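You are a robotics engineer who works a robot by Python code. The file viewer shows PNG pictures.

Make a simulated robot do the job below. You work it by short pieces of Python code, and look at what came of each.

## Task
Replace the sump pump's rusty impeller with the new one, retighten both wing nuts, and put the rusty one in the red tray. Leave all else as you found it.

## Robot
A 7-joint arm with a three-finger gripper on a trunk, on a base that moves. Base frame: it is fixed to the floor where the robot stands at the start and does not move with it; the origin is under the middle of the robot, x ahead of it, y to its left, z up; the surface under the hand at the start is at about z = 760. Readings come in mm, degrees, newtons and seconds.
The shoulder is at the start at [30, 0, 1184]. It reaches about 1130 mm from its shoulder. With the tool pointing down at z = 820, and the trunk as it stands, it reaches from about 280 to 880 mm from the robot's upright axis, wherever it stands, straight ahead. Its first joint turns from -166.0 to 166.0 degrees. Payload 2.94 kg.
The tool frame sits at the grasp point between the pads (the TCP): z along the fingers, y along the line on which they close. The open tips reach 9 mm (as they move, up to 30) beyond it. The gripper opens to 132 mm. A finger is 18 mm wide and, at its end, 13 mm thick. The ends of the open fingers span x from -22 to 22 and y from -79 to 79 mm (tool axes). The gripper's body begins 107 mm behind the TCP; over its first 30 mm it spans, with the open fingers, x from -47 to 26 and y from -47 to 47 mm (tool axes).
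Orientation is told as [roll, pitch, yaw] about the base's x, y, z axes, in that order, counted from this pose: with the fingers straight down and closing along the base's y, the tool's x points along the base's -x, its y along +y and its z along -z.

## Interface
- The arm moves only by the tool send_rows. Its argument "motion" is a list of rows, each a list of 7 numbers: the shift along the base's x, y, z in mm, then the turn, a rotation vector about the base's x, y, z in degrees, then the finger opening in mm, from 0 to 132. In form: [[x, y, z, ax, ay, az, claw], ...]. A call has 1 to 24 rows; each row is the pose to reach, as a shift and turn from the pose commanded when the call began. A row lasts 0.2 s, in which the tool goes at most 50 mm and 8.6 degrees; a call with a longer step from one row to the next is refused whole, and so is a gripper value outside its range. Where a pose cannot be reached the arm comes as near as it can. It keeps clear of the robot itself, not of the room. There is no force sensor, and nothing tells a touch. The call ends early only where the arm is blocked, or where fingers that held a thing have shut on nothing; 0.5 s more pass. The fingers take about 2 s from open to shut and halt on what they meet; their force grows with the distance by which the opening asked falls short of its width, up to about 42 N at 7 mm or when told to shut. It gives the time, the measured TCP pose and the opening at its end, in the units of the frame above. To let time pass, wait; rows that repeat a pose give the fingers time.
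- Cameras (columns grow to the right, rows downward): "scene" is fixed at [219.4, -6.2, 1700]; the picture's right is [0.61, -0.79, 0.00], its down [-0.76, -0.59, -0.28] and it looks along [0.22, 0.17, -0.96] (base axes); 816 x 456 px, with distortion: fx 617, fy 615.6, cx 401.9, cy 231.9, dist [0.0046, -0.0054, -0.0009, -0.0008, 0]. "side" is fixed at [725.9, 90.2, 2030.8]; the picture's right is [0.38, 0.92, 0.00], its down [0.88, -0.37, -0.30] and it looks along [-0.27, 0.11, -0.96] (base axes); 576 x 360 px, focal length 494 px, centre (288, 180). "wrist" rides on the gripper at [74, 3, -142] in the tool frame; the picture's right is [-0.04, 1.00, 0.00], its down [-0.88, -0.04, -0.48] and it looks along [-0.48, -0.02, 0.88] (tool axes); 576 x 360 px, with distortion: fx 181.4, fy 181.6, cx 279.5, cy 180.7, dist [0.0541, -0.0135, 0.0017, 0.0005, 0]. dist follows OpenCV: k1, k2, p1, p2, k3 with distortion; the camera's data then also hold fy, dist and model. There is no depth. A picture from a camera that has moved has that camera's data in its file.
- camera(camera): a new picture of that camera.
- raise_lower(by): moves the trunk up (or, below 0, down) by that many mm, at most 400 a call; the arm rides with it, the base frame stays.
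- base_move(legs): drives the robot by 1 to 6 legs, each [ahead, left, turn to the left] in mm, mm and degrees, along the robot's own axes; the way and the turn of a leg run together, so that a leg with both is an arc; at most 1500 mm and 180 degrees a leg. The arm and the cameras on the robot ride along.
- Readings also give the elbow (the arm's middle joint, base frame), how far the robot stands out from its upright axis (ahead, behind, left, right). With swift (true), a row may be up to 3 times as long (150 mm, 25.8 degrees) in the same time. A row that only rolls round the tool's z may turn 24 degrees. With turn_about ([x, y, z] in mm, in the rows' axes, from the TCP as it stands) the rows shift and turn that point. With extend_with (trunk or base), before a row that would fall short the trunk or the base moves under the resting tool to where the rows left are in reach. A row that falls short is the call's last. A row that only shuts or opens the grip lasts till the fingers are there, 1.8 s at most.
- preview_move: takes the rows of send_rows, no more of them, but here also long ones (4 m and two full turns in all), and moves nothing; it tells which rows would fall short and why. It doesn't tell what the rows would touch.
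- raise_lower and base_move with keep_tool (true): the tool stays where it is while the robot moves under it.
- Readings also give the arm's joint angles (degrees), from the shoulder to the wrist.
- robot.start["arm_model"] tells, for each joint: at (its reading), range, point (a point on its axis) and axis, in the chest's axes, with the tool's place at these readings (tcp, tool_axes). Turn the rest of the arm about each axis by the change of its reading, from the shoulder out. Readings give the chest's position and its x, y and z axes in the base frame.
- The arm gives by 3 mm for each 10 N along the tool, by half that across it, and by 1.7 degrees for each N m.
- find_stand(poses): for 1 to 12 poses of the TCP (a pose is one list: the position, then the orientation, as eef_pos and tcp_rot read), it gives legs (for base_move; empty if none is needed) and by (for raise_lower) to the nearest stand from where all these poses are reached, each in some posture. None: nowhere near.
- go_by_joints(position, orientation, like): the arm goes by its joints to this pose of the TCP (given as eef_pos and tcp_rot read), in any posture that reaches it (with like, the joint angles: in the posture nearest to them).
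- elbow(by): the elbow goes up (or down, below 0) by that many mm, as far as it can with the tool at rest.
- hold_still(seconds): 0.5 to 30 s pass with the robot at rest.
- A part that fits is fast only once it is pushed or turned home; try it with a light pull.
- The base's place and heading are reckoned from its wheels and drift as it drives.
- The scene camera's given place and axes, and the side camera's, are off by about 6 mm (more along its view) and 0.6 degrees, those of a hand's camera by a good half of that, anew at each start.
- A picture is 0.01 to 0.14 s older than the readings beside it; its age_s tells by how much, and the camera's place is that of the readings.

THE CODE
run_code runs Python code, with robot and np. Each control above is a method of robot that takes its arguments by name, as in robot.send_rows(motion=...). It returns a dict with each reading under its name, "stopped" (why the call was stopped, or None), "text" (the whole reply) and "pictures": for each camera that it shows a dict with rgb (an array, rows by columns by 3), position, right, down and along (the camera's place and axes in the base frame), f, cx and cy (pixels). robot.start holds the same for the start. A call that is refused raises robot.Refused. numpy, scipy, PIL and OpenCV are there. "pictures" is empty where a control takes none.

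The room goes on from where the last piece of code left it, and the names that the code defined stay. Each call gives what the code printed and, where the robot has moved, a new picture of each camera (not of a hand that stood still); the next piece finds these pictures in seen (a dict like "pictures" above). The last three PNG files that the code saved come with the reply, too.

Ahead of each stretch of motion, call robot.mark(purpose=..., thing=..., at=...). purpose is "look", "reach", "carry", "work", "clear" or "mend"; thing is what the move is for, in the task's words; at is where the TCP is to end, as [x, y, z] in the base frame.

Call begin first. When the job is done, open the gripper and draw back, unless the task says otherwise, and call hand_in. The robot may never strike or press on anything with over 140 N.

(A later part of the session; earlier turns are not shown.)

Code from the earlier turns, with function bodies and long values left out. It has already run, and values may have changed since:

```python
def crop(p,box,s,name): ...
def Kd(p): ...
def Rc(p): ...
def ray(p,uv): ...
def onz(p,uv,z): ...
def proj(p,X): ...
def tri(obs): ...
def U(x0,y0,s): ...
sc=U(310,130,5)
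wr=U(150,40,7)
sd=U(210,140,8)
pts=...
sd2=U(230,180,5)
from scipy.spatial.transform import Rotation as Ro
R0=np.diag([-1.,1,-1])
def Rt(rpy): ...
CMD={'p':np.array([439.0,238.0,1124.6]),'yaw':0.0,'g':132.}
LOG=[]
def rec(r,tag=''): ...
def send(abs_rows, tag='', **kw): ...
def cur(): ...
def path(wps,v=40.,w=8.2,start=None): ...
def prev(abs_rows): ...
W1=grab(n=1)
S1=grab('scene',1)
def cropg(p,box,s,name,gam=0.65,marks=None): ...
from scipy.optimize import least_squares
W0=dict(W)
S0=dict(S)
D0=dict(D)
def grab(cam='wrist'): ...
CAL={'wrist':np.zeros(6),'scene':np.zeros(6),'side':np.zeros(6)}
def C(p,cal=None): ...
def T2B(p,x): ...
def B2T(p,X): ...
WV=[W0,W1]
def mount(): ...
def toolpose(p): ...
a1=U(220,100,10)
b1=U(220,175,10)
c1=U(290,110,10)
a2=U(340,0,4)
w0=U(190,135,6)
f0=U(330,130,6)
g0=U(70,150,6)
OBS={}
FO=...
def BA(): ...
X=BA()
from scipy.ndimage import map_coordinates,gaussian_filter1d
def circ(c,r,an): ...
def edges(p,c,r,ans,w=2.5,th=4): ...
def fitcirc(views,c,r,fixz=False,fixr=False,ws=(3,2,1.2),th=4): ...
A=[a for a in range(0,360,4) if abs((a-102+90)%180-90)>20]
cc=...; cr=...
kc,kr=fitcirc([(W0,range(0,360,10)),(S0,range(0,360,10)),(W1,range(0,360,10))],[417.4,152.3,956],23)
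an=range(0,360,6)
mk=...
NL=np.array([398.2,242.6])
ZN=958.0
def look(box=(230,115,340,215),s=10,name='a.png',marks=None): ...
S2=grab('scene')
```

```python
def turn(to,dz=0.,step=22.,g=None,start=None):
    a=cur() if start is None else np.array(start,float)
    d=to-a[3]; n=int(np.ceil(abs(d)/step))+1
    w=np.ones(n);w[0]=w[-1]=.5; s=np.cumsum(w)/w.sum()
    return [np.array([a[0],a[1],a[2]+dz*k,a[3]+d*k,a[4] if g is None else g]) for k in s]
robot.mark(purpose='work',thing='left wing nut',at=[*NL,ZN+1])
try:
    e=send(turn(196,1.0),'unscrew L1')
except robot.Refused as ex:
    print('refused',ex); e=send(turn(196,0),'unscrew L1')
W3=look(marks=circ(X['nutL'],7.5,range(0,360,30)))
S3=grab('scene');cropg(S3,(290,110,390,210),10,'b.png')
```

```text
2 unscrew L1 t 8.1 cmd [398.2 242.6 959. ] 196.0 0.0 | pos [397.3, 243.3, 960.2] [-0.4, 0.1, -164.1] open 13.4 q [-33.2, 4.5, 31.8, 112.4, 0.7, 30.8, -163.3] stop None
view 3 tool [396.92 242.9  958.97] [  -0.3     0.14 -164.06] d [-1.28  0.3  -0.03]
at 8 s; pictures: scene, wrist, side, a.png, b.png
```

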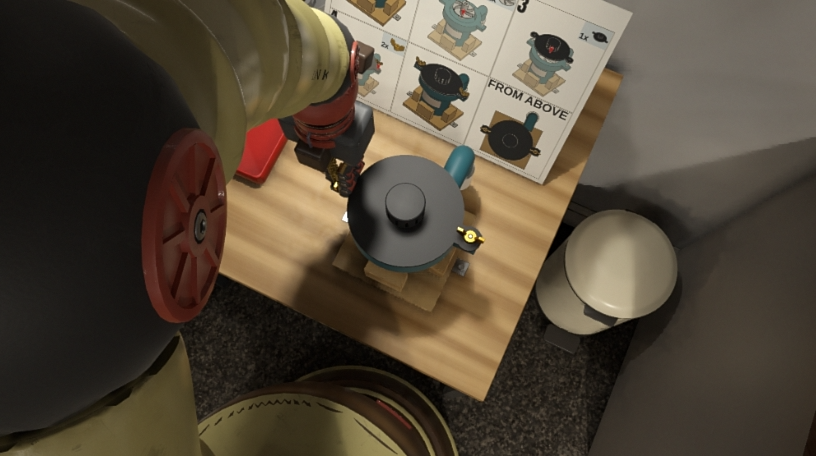

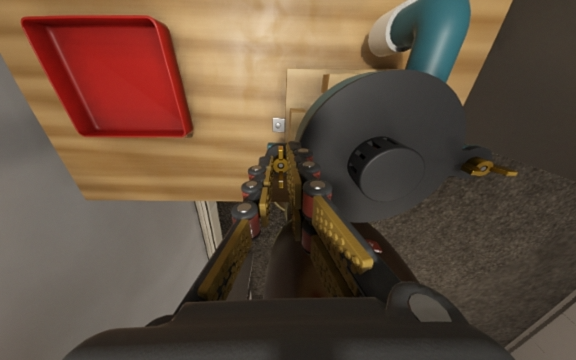

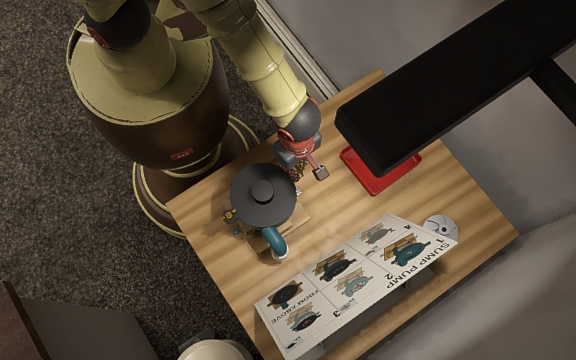

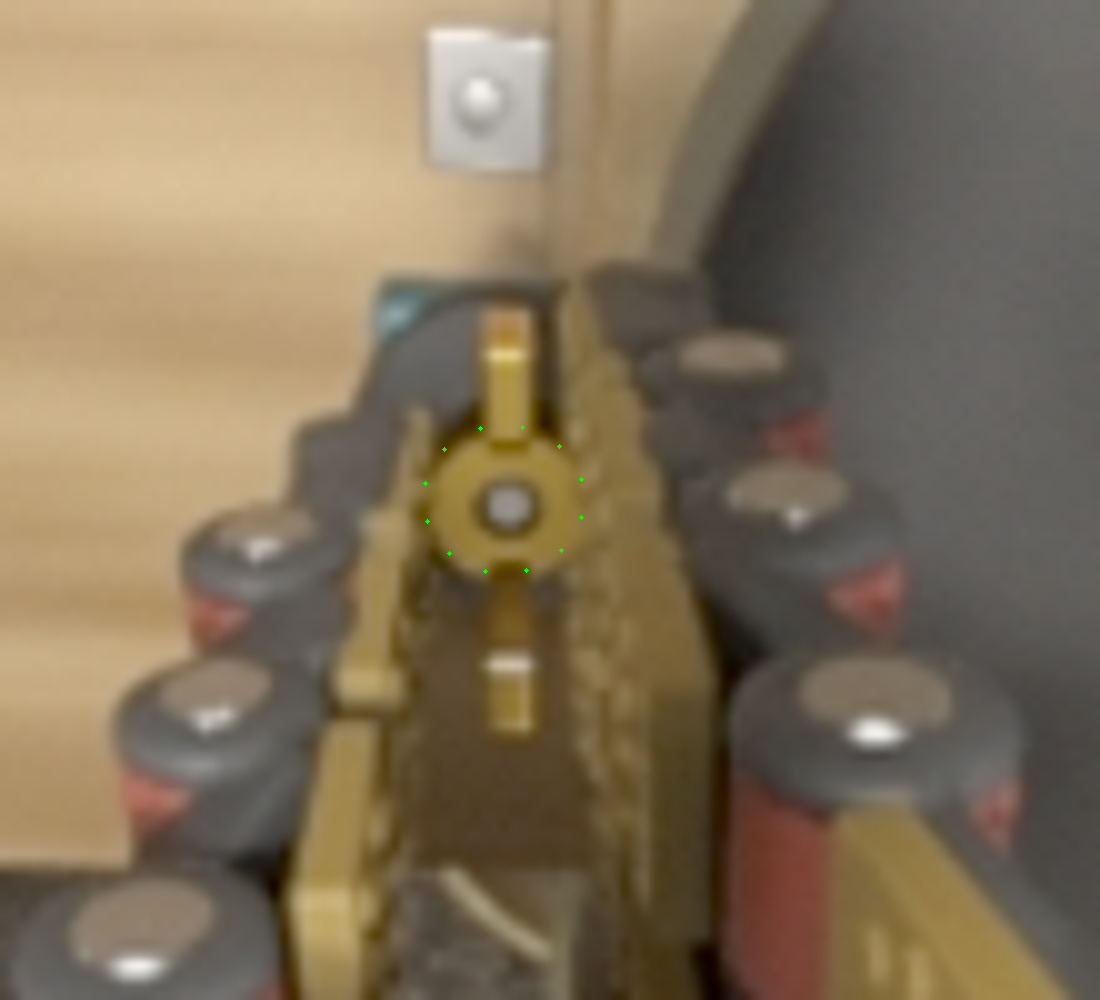

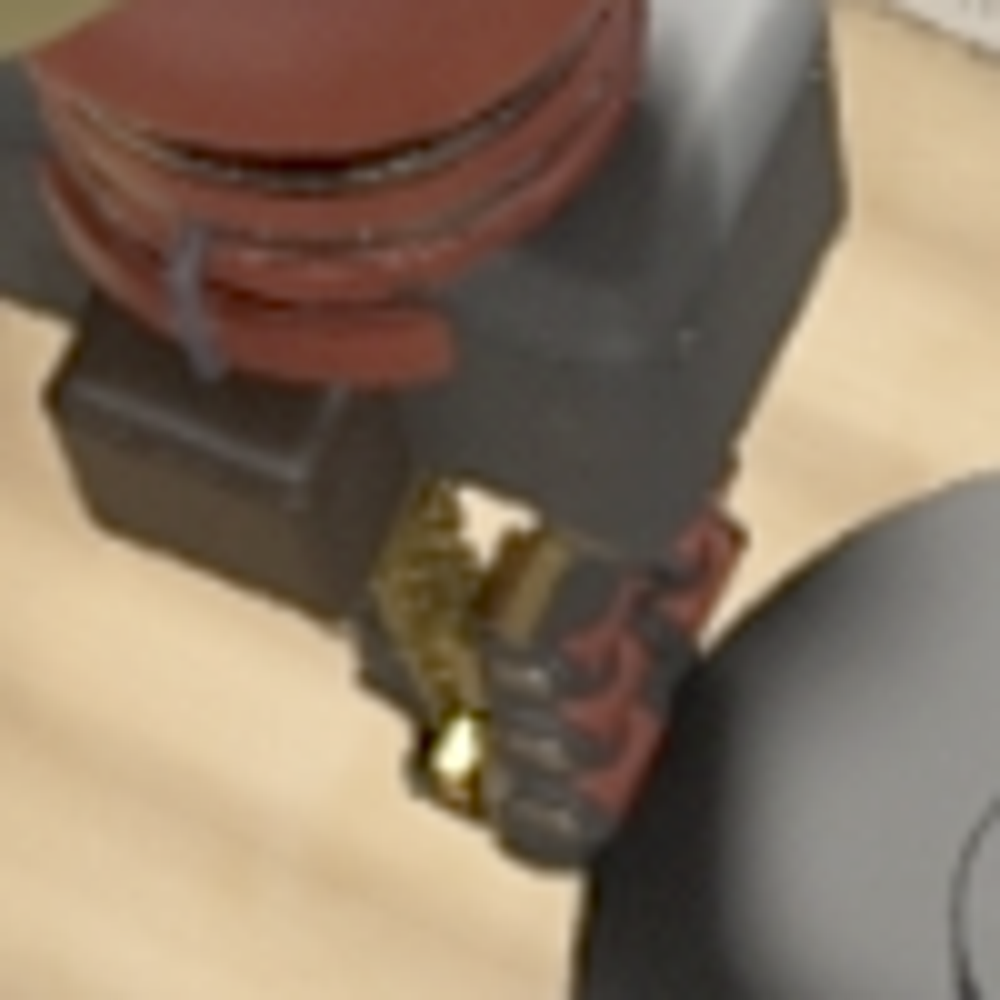

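```python
robot.mark(purpose='work',thing='left wing nut',at=[*NL,ZN+5])
e=send([[*NL,ZN+5,196,0]],'pull L1')
W4=look(marks=circ(X['nutL'],7.5,range(0,360,30)))
```

```text
3 pull L1 t 8.4 cmd [398.2 242.6 963. ] 196.0 0.0 | pos [397.3, 243.3, 960.2] [-0.4, 0.1, -164.1] open 13.4 q [-33.2, 4.4, 31.8, 112.6, 0.7, 30.8, -163.3] stop None
view 4 tool [397.07 242.96 959.24] [  -0.29    0.11 -164.04] d [-1.13  0.36 -3.76]
at 8 s; pictures: scene, wrist, side, a.png
```

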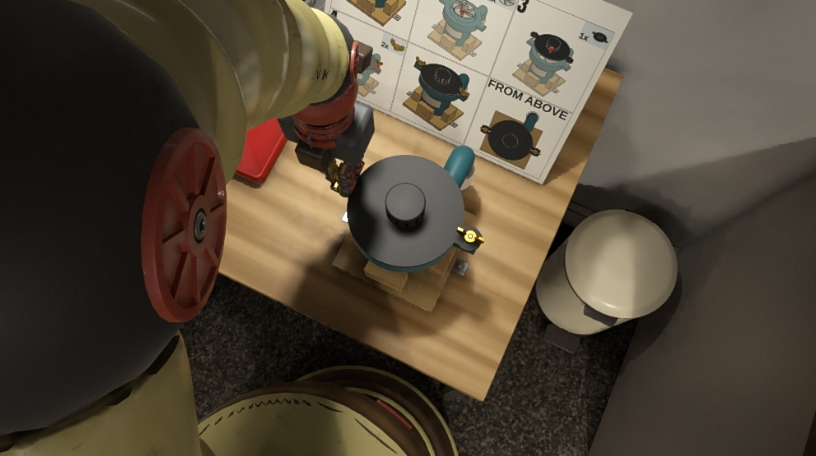

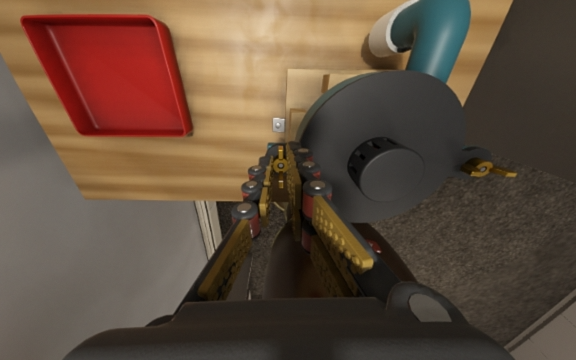

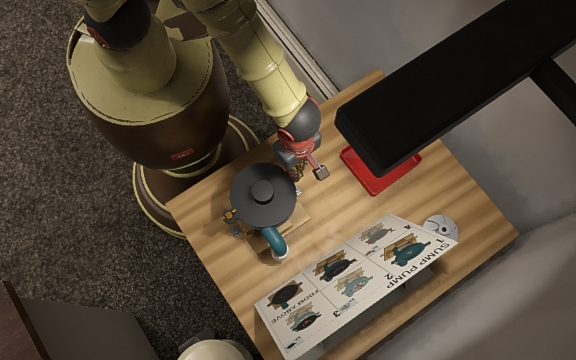

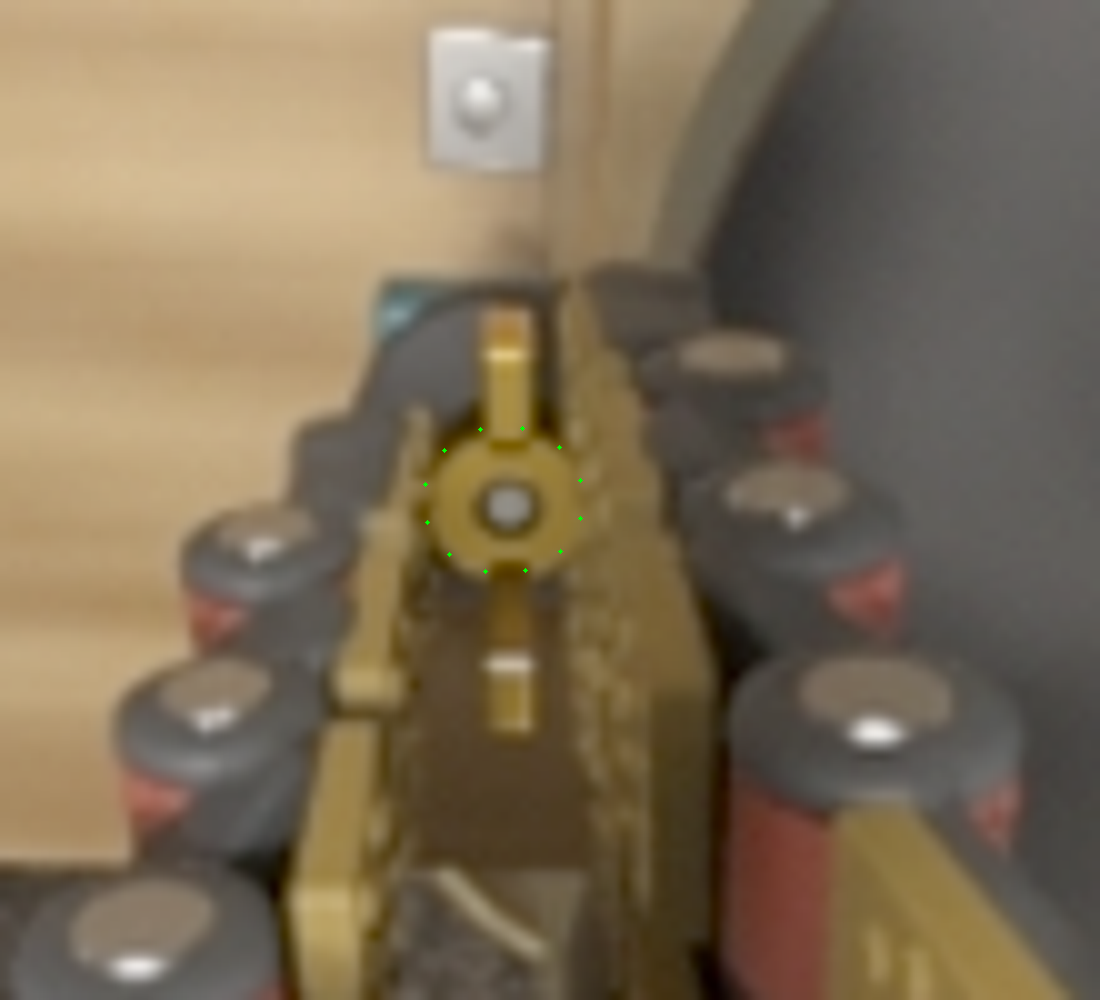

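```python
p=look(name=None)
if toolpose(p)[0][2]<961:
    robot.mark(purpose='work',thing='left wing nut',at=[*NL,ZN+2])
    rows=[[*NL,ZN+1,196,0],[*NL,ZN+1,196,46]]
    rows+=turn(16,0,23,start=rows[-1]); rows+=[[*NL,ZN+1,16,0]]
    e=send(rows,'regrip L')
    look(name='b.png',marks=circ(X['nutL'],7.5,range(0,360,30)))
    if 11<e['open']<16:
        e=send(turn(196,4.0),'unscrew L2')
        look(marks=circ(X['nutL'],7.5,range(0,360,30)))
```

```text
view 5 tool [397.1  243.02 959.4 ] [  -0.31    0.11 -164.05] d [-1.1   0.42 -3.6 ]
4 regrip L t 13.1 cmd [398.2 242.6 959. ] 16.0 0.0 | pos [395.9, 243.4, 961.9] [-0.2, -0.3, 16.0] open 13.2 q [-33.4, 4.3, 32.4, 112.1, -0.2, 30.7, 17.6] stop None
view 6 tool [395.17 241.69 961.26] [-0.23 -0.18 16.07] d [-3.03 -0.91  2.26]
5 unscrew L2 t 15.7 cmd [398.2 242.6 963. ] 196.0 0.0 | pos [397.9, 245.2, 962.5] [-0.5, 0.3, -164.3] open 13.1 q [-33.0, 3.6, 33.1, 111.8, 1.1, 30.7, -163.6] stop None
view 7 tool [397.85 243.58 962.13] [  -0.78    0.36 -164.32] d [-0.35  0.98 -0.87]
at 16 s; pictures: scene, wrist, side, b.png, a.png
```

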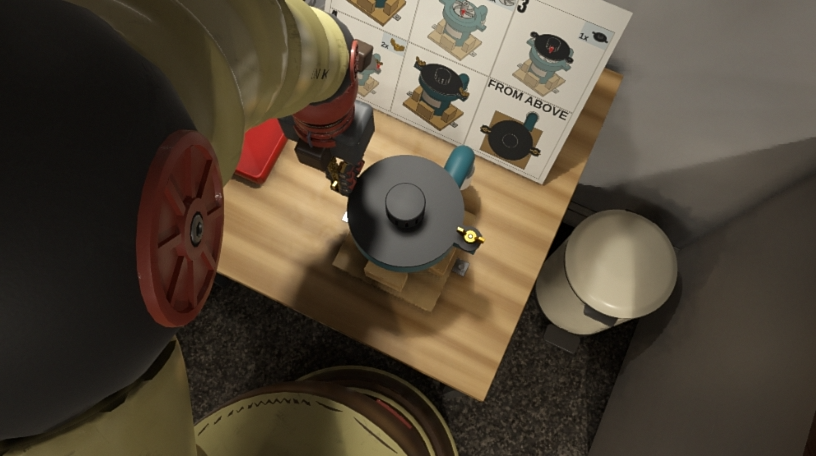

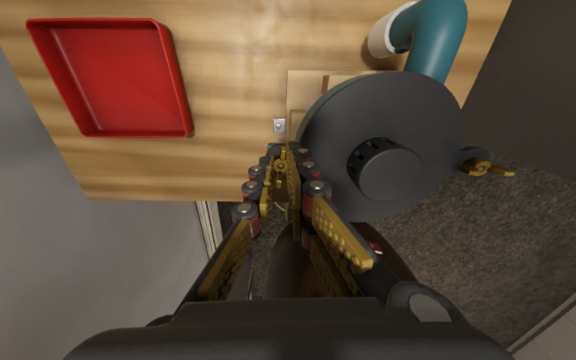

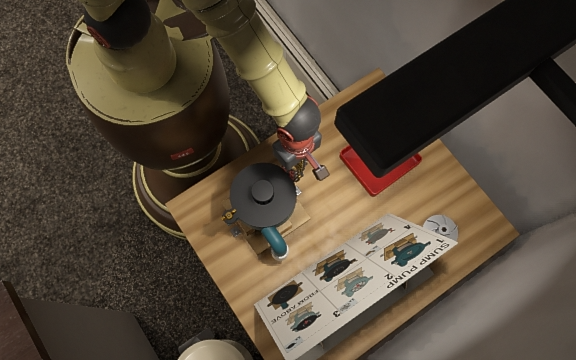

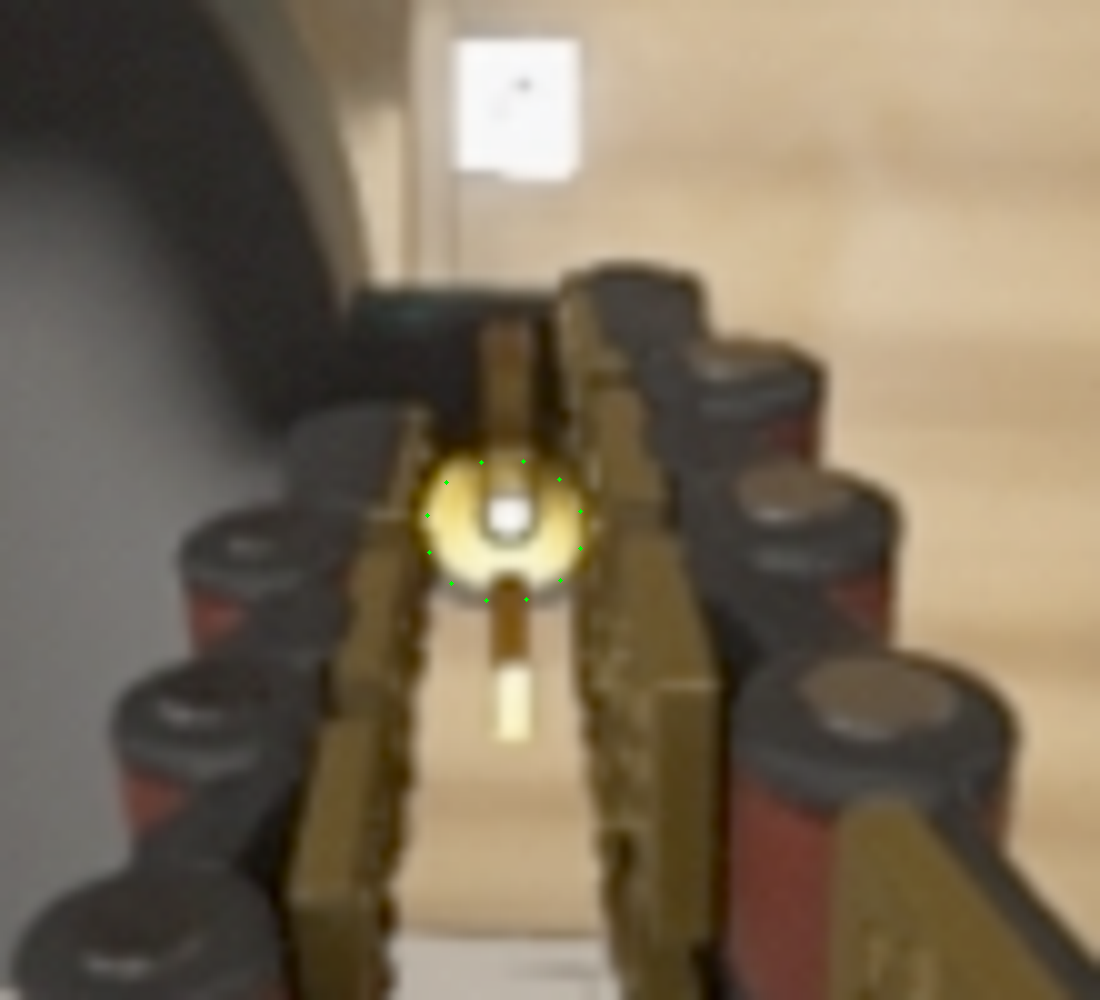

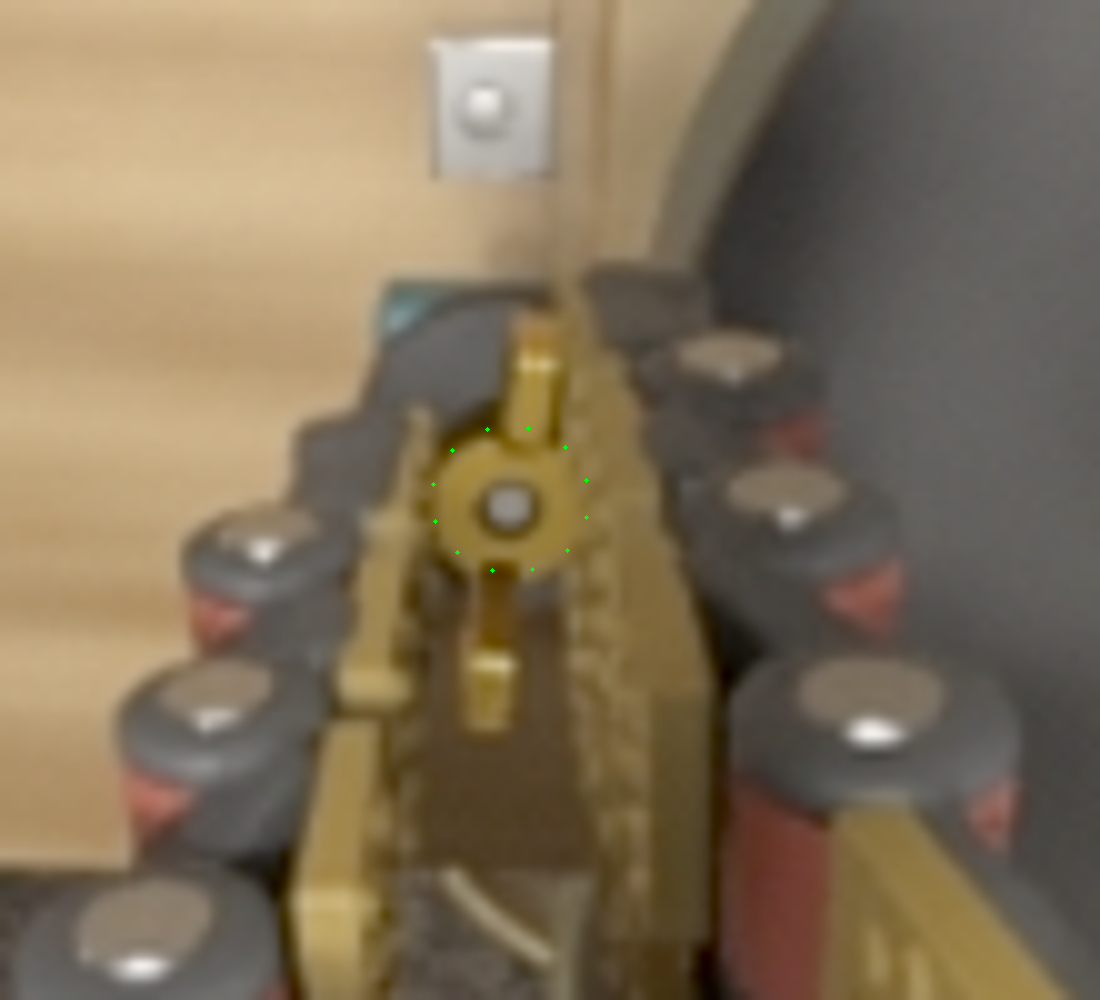

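```python
p=look(name=None)
print(LOG[4]['r']['text'],'\n',LOG[5]['r']['text'])
if toolpose(p)[0][2]<963.5:
    rows=[[*NL,ZN+1.7,196,0],[*NL,ZN+1.7,196,46]]
    rows+=turn(6,0,23,start=rows[-1])
    e=send(rows,'back L')
    look(marks=circ(X['nutL'],7.5,range(0,360,30)))
    print(e['r']['text'])
```

```text
view 8 tool [397.86 243.76 962.17] [  -0.75    0.36 -164.32] d [-0.34  1.16 -0.83]
time_s: 13.1
eef_pos: [395.9, 243.4, 961.9]
tcp_rot: [-0.2, -0.3, 16.0]
opening: 13.2
joint angles: [-33.4, 4.3, 32.4, 112.1, -0.2, 30.7, 17.6]
elbow: [182.3, 101.2, 1567.0]
joints allow a turn about the tool's z of: [150.0, -190.0]
trunk travel left (down, up): [-248.0, 292.0]
robot x, y, heading: [1.0, -1.8, -0.3]
stands out: [461.0, 270.0, 306.0, 270.0]
chest position: [4.0, 3.9, 1187.3]
chest axes: [[1.0, 0.0001, -0.0032], [-0.0001, 1.0, -0.0032], [0.0032, 0.0032, 1.0]] 
 time_s: 15.7
eef_pos: [397.9, 245.2, 962.5]
tcp_rot: [-0.5, 0.3, -164.3]
opening: 13.1
joint angles: [-33.0, 3.6, 33.1, 111.8, 1.1, 30.7, -163.6]
elbow: [183.5, 100.0, 1564.4]
joints allow a turn about the tool's z of: [330.0, -10.0]
trunk travel left (down, up): [-248.0, 292.0]
robot x, y, heading: [1.0, -1.8, -0.3]
stands out: [492.0, 270.0, 304.0, 270.0]
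chest position: [5.1, 5.4, 1186.9]
chest axes: [[1.0, 0.0001, -0.0043], [-0.0001, 1.0, -0.0049], [0.0043, 0.0049, 1.0]]
6 back L t 19.3 cmd [398.2 242.6 959.7] 6.0 46.0 | pos [395.9, 240.2, 961.9] [0.1, -0.1, 5.9] open 45.5 q [-33.2, 3.5, 33.7, 111.2, 0.2, 31.3, 27.1] stop None
view 9 tool [396.19 241.31 962.33] [ 0.14 -0.09  5.88] d [-2.01 -1.29  2.63]
time_s: 19.3
eef_pos: [395.9, 240.2, 961.9]
tcp_rot: [0.1, -0.1, 5.9]
opening: 45.5
joint angles: [-33.2, 3.5, 33.7, 111.2, 0.2, 31.3, 27.1]
elbow: [183.4, 99.3, 1564.8]
joints allow a turn about the tool's z of: [140.0, -200.0]
trunk travel left (down, up): [-248.0, 292.0]
robot x, y, heading: [1.0, -1.8, -0.3]
stands out: [463.0, 270.0, 304.0, 270.0]
chest position: [3.6, 3.0, 1186.4]
chest axes: [[1.0, 0.0, -0.0031], [0.0, 1.0, -0.0026], [0.0031, 0.0026, 1.0]]
at 19 s; pictures: scene, wrist, side, a.png
```

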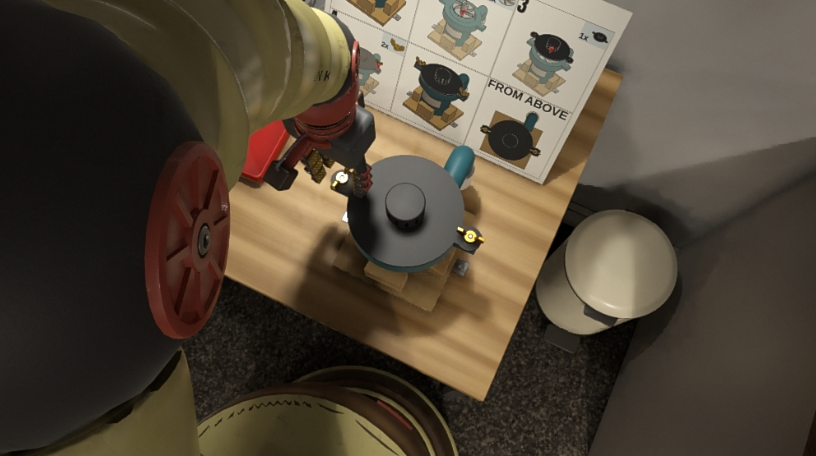

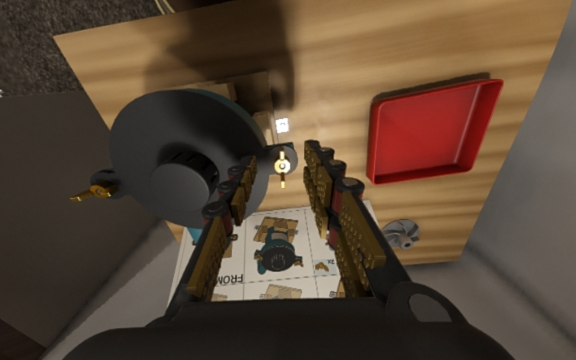

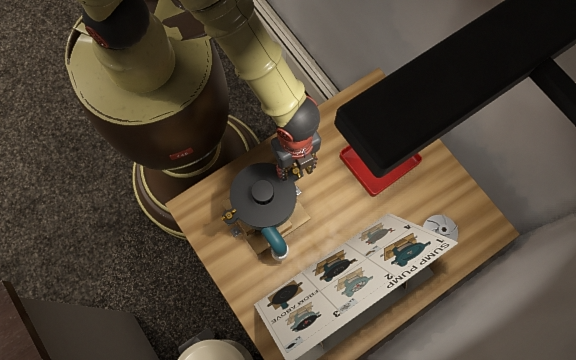

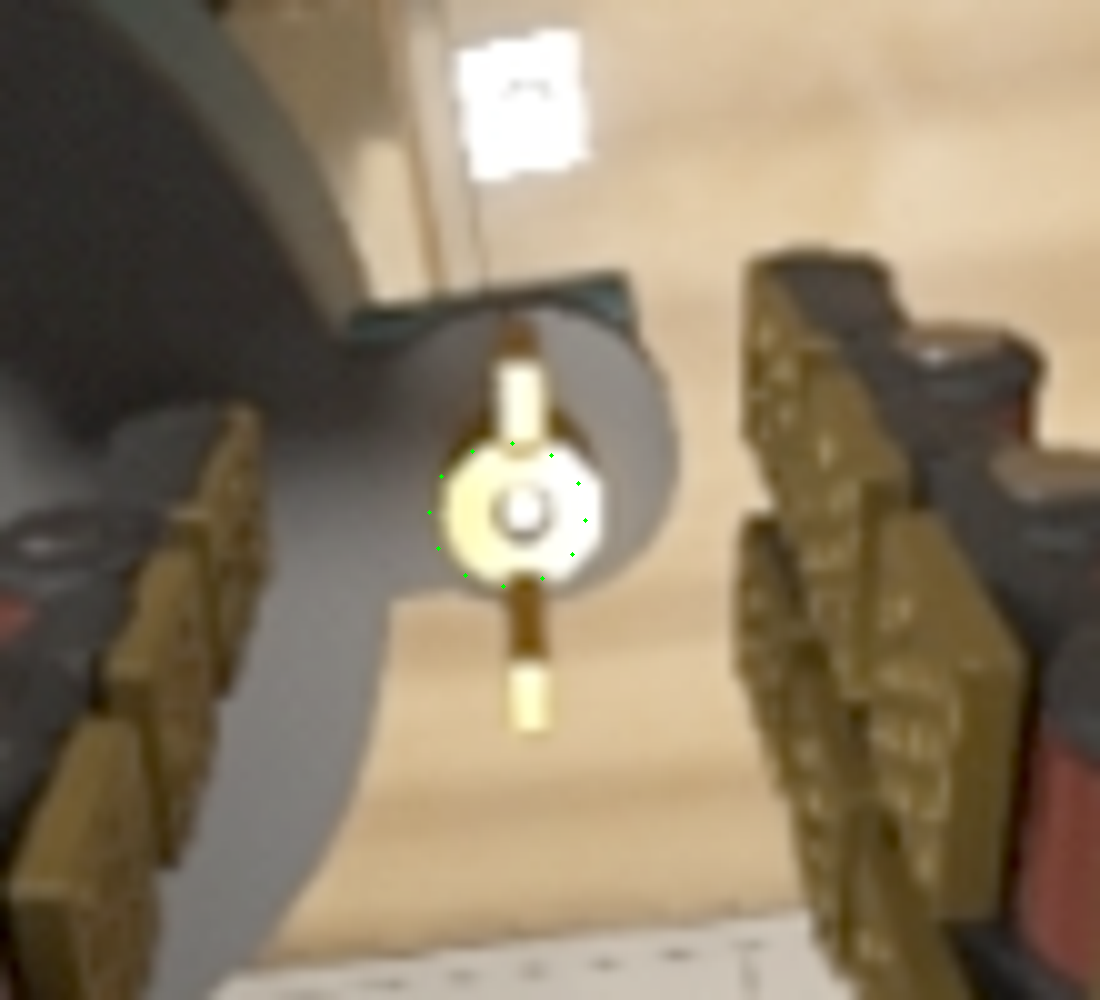

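```python
NLc=NL+[1.5,1.7]
robot.mark(purpose='work',thing='left wing nut',at=[*NL,ZN+3])
e=send([[*NLc,958.0,6,46],[*NLc,958.0,6,0]],'grip L3')
look(name='b.png')
if 11<e['open']<16:
    e=send(turn(196,4.5),'unscrew L3')
    look()
    print(e['r']['chest position'])
```

```text
7 grip L3 t 20.8 cmd [399.7 244.3 958. ] 6.0 0.0 | pos [398.5, 242.5, 959.5] [-0.2, 0.2, 6.0] open 13.4 q [-33.4, 4.0, 33.7, 110.7, -0.1, 31.5, 27.5] stop None
view 10 tool [398.82 242.13 961.39] [-0.23  0.13  6.01] d [-0.88 -2.17  3.39]
8 unscrew L3 t 23.2 cmd [399.7 244.3 962.5] 196.0 0.0 | pos [396.5, 243.5, 961.3] [-0.3, -0.4, -163.7] open 13.4 q [-33.2, 3.5, 34.2, 110.5, 0.8, 31.8, -163.9] stop None
view 11 tool [397.08 243.63 960.48] [  -0.27   -0.41 -163.72] d [-2.62 -0.67 -2.02]
[4.0, 5.5, 1184.5]
at 23 s; pictures: scene, wrist, side, b.png, a.png
```

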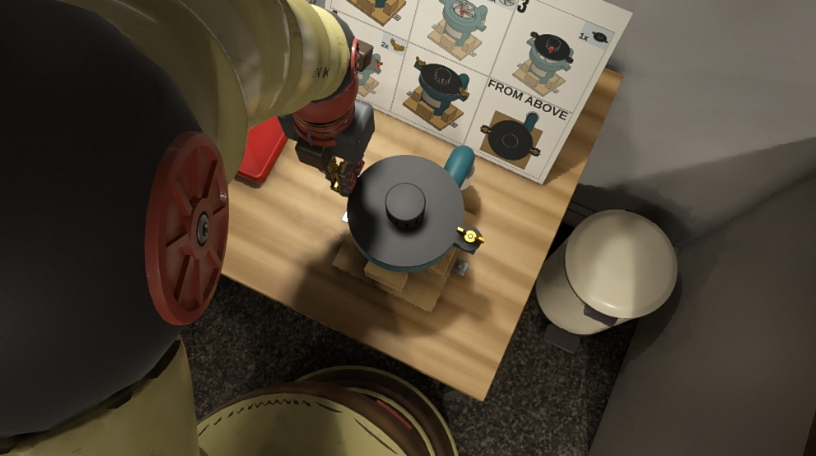

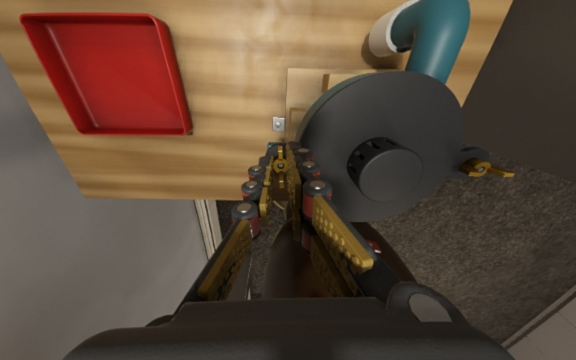

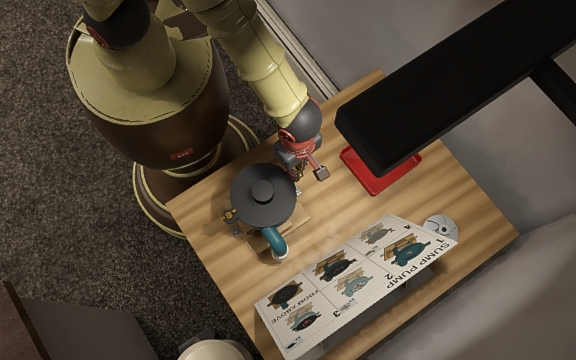

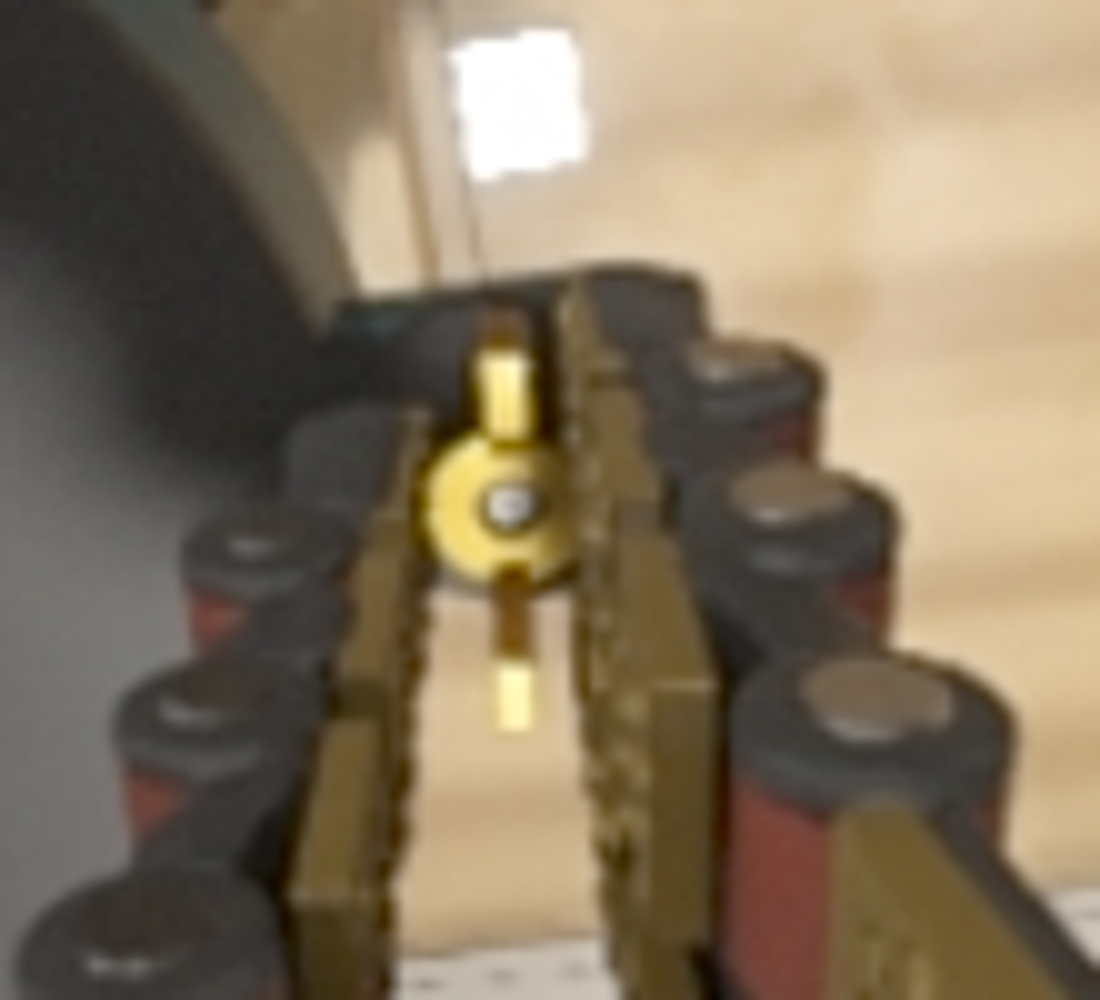

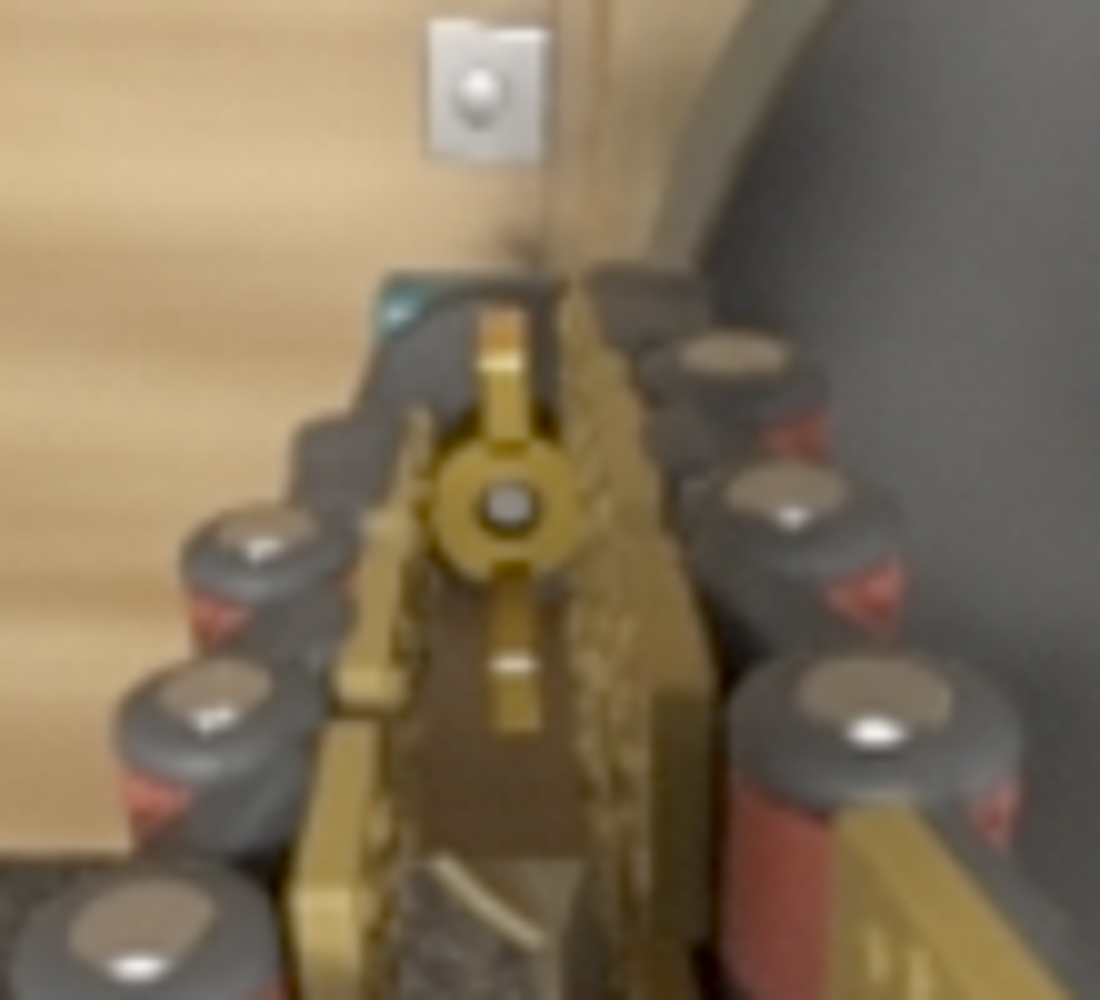

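```python
def zmeas(e,p): return (e['pos'][2]+toolpose(p)[0][2])/2
def stroke(xy,zg,tag,y0=16,y1=196,pull=4.5):
    rows=[[*xy,zg,CMD['yaw'],0],[*xy,zg,CMD['yaw'],46]]
    rows+=turn(y0,0,23,start=rows[-1]); rows+=[[*xy,zg,y0,0]]
    e=send(rows,'regrip '+tag);p=look(name='b.png');z0=zmeas(e,p);print(e['r']['chest position'])
    assert 11<e['open']<16
    e=send(turn(y1,pull),'unscrew '+tag);p=look();z1=zmeas(e,p);print(e['r']['chest position'])
    print('rise',z1-z0);return z1-z0
stroke(NLc,959.0,'L4')
```

```text
9 regrip L4 t 27.8 cmd [399.7 244.3 959. ] 16.0 0.0 | pos [396.9, 242.1, 961.7] [-0.1, -0.1, 15.8] open 13.4 q [-33.3, 3.2, 34.7, 110.2, 0.1, 31.6, 17.3] stop None
view 12 tool [396.58 242.55 961.85] [-0.05  0.11 15.99] d [-3.12 -1.75  2.85]
[3.4, 2.3, 1185.7]
10 unscrew L4 t 30.2 cmd [399.7 244.3 963.5] 196.0 0.0 | pos [397.2, 243.2, 961.9] [-0.3, -0.2, -164.0] open 13.4 q [-33.1, 2.8, 35.0, 110.2, 0.9, 31.7, -163.6] stop None
view 13 tool [397.34 243.38 961.91] [  -0.4    -0.16 -163.99] d [-2.36 -0.92 -1.59]
[4.1, 5.2, 1185.5]
rise 0.12887673810007527
at 30 s; pictures: scene, wrist, side, b.png, a.png
```

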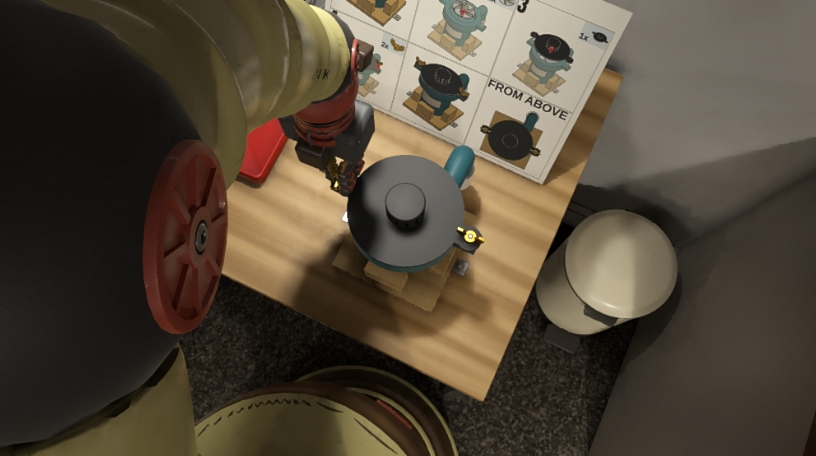

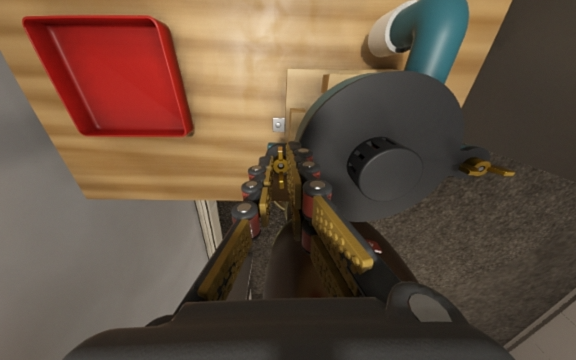

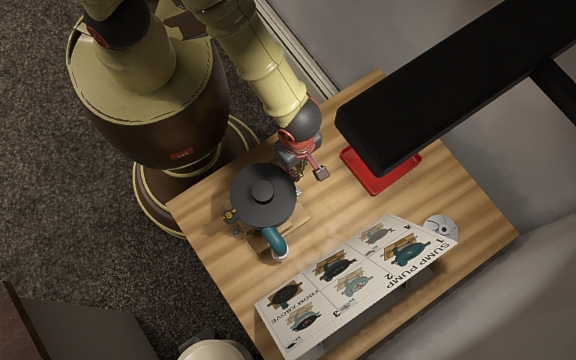

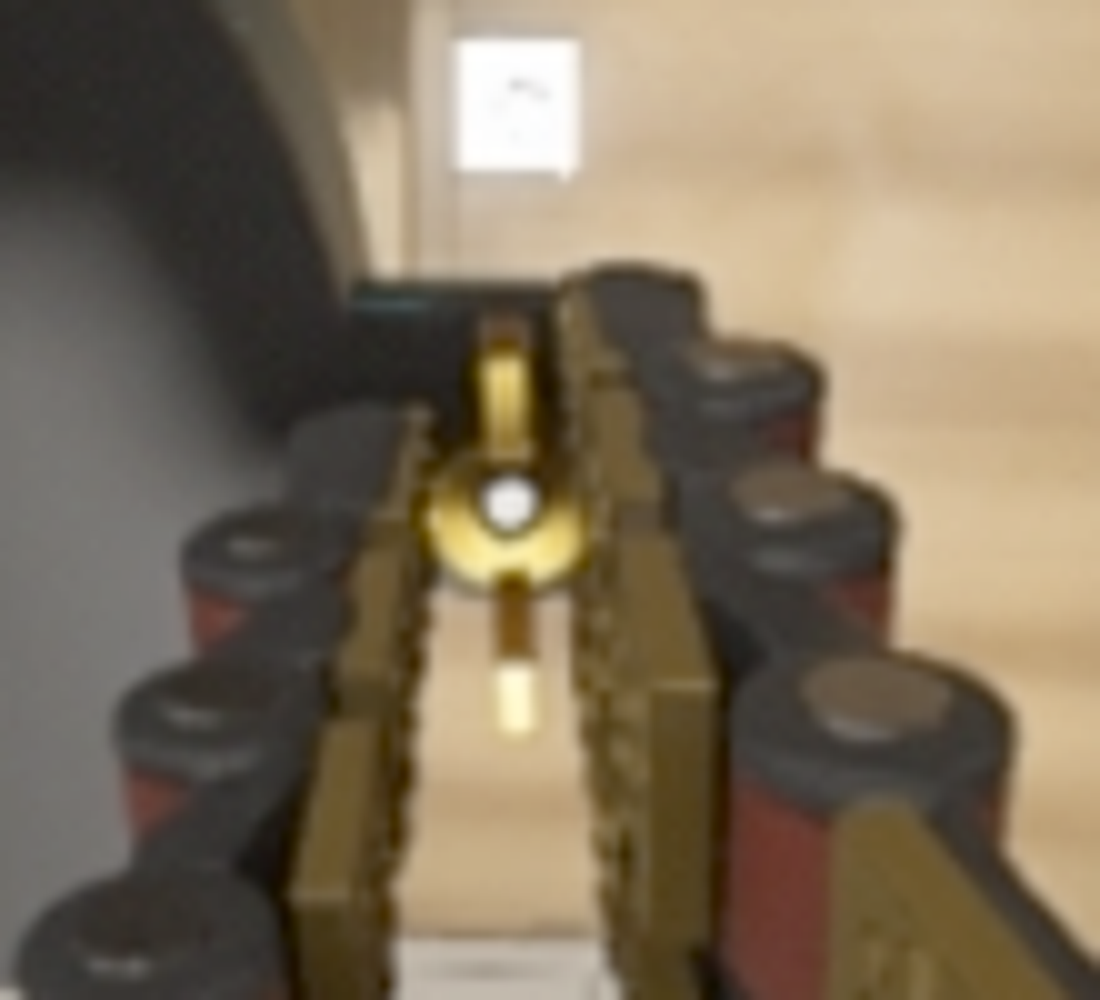

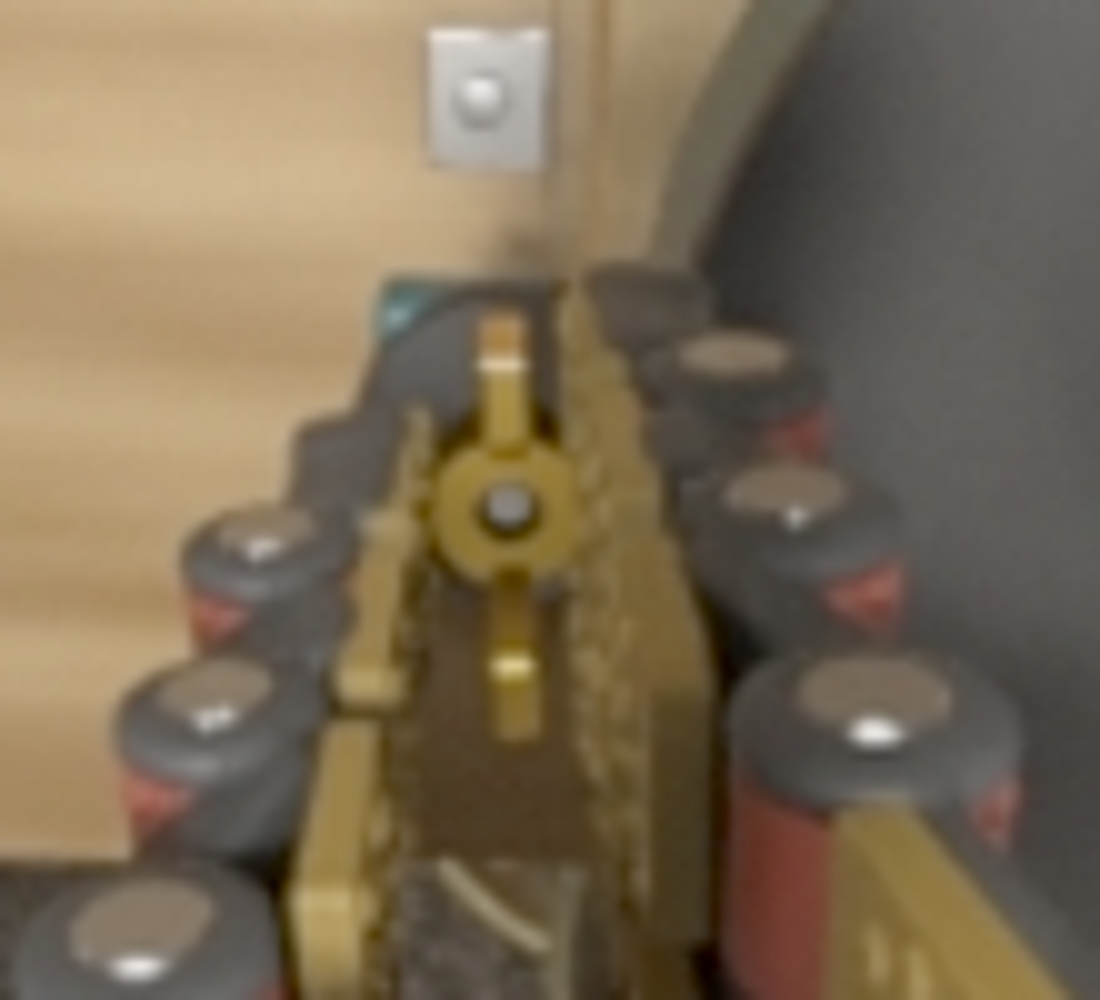

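```python
AM=robot.start['arm_model']
def fk(q):
    R=np.eye(3);t=np.zeros(3)
    for a0,a,pt,ax in zip(AM['at'],q,AM['point'],AM['axis']):
        ax=np.array(ax)/np.linalg.norm(ax);Ri=Ro.from_rotvec(ax*(a-a0),degrees=True).as_matrix();pt=np.array(pt)
        t=t+R@(pt-Ri@pt);R=R@Ri
    return R@np.array(AM['tcp'])+t
for e in LOG:
    r=e['r'];print(e['tag'].ljust(12),e['cmd']['p'],e['pos'],r['chest position'],r['chest axes'][2][:2],r['trunk travel left (down, up)'],fk(e['q']).round(1),r['elbow'])
```

```text
above L      [ 399.  241. 1020.] [ 398.7  242.1 1020. ] [4.4, 4.1, 1183.4] [0.0032, 0.0028] [-248.0, 292.0] [ 392.3  236.4 -157.3] [151.0, 80.2, 1586.0]
grip L       [398.2 242.6 958. ] [397.2 242.3 959.1] [4.2, 3.4, 1183.6] [0.0032, 0.0029] [-248.0, 292.0] [ 390.8  237.5 -219.3] [187.4, 103.9, 1562.4]
unscrew L1   [398.2 242.6 959. ] [397.3 243.3 960.2] [3.4, 4.9, 1183.8] [0.0035, 0.0043] [-248.0, 292.0] [ 390.7  237.6 -217.7] [182.3, 100.5, 1562.9]
pull L1      [398.2 242.6 963. ] [397.3 243.3 960.2] [3.8, 5.3, 1183.2] [0.0042, 0.0048] [-248.0, 292.0] [ 389.3  236.7 -217.8] [183.8, 99.4, 1563.7]
regrip L     [398.2 242.6 959. ] [395.9 243.4 961.9] [4.0, 3.9, 1187.3] [0.0032, 0.0032] [-248.0, 292.0] [ 390.8  237.  -219.3] [182.3, 101.2, 1567.0]
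unscrew L2   [398.2 242.6 963. ] [397.9 245.2 962.5] [5.1, 5.4, 1186.9] [0.0043, 0.0049] [-248.0, 292.0] [ 391.2  237.2 -217.7] [183.5, 100.0, 1564.4]
back L       [398.2 242.6 959.7] [395.9 240.2 961.9] [3.6, 3.0, 1186.4] [0.0031, 0.0026] [-248.0, 292.0] [ 390.8  236.3 -218.8] [183.4, 99.3, 1564.8]
grip L3      [399.7 244.3 958. ] [398.5 242.5 959.5] [3.9, 3.0, 1186.4] [0.0033, 0.0026] [-248.0, 292.0] [ 392.3  238.2 -220.4] [186.9, 103.8, 1560.6]
unscrew L3   [399.7 244.3 962.5] [396.5 243.5 961.3] [4.0, 5.5, 1184.5] [0.0036, 0.004] [-248.0, 292.0] [ 390.9  238.1 -219.4] [184.4, 101.3, 1562.9]
regrip L4    [399.7 244.3 959. ] [396.9 242.1 961.7] [3.4, 2.3, 1185.7] [0.0032, 0.0026] [-248.0, 292.0] [ 392.5  238.  -219.4] [182.4, 101.3, 1561.2]
unscrew L4   [399.7 244.3 963.5] [397.2 243.2 961.9] [4.1, 5.2, 1185.5] [0.0039, 0.0043] [-248.0, 292.0] [ 391.3  237.7 -218.6] [180.0, 100.8, 1561.9]
at 30 s; pictures: none, as the robot has not moved
```

```python
ECC=0.7
def ytool(yaw): return np.array([-np.sin(np.radians(yaw)),np.cos(np.radians(yaw))])
def at(c,z,yaw,g,ecc=None): return np.array([*(np.array(c[:2])-(ECC if ecc is None else ecc)*ytool(yaw)),z,yaw,g])
def turnc(c,z0,z1,y0,y1,g,step=22.):
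    d=y1-y0; n=int(np.ceil(abs(d)/step))+1
    w=np.ones(n);w[0]=w[-1]=.5; s=np.cumsum(w)/w.sum()
    return [at(c,z0+(z1-z0)*k,y0+d*k,g) for k in s]
def ch(e): print('   chest',e['r']['chest position'],e['r']['chest axes'][2][:2])
def stroke(c,zg,tag,y0=16,y1=196,pull=5):
    y=CMD['yaw']
    rows=[at(c,zg,y,0),at(c,zg,y,46)]+turnc(c,zg,zg,y,y0,46,23)+[at(c,zg,y0,0)]
    e=send(rows,'regrip '+tag);p=look(name='b.png');z0=zmeas(e,p);ch(e)
    assert 11<e['open']<16
    e=send(turnc(c,zg,zg+pull,y0,y1,0,23),'unscrew '+tag);p=look();z1=zmeas(e,p);ch(e)
    print('rise',z1-z0);return z1-z0
CL=np.array([400.2,245.0])
stroke(CL,959.2,'L5')
```

```text
11 regrip L5 t 34.6 cmd [400.4 244.3 959.2] 16.0 0.0 | pos [398.8, 243.1, 961.8] [-0.2, 0.3, 15.9] open 13.6 q [-33.4, 4.2, 33.2, 110.9, -0.2, 31.7, 17.7] stop None
view 14 tool [398.27 240.98 961.07] [-0.46  0.15 15.86] d [-2.12 -3.35  1.87]
   chest [4.0, 2.9, 1186.6] [0.0032, 0.0028]
12 unscrew L5 t 36.8 cmd [400.  245.7 964.2] 196.0 0.0 | pos [397.1, 243.2, 963.4] [-0.1, -0.4, -164.0] open 13.6 q [-33.4, 3.7, 33.7, 110.7, 0.5, 32.0, -163.1] stop None
view 15 tool [396.38 243.54 963.21] [  -0.17   -0.48 -164.03] d [-3.62 -2.13 -0.99]
   chest [4.3, 3.4, 1186.6] [0.0035, 0.0033]
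rise 1.8688984080479258
at 37 s; pictures: scene, wrist, side, b.png, a.png
```

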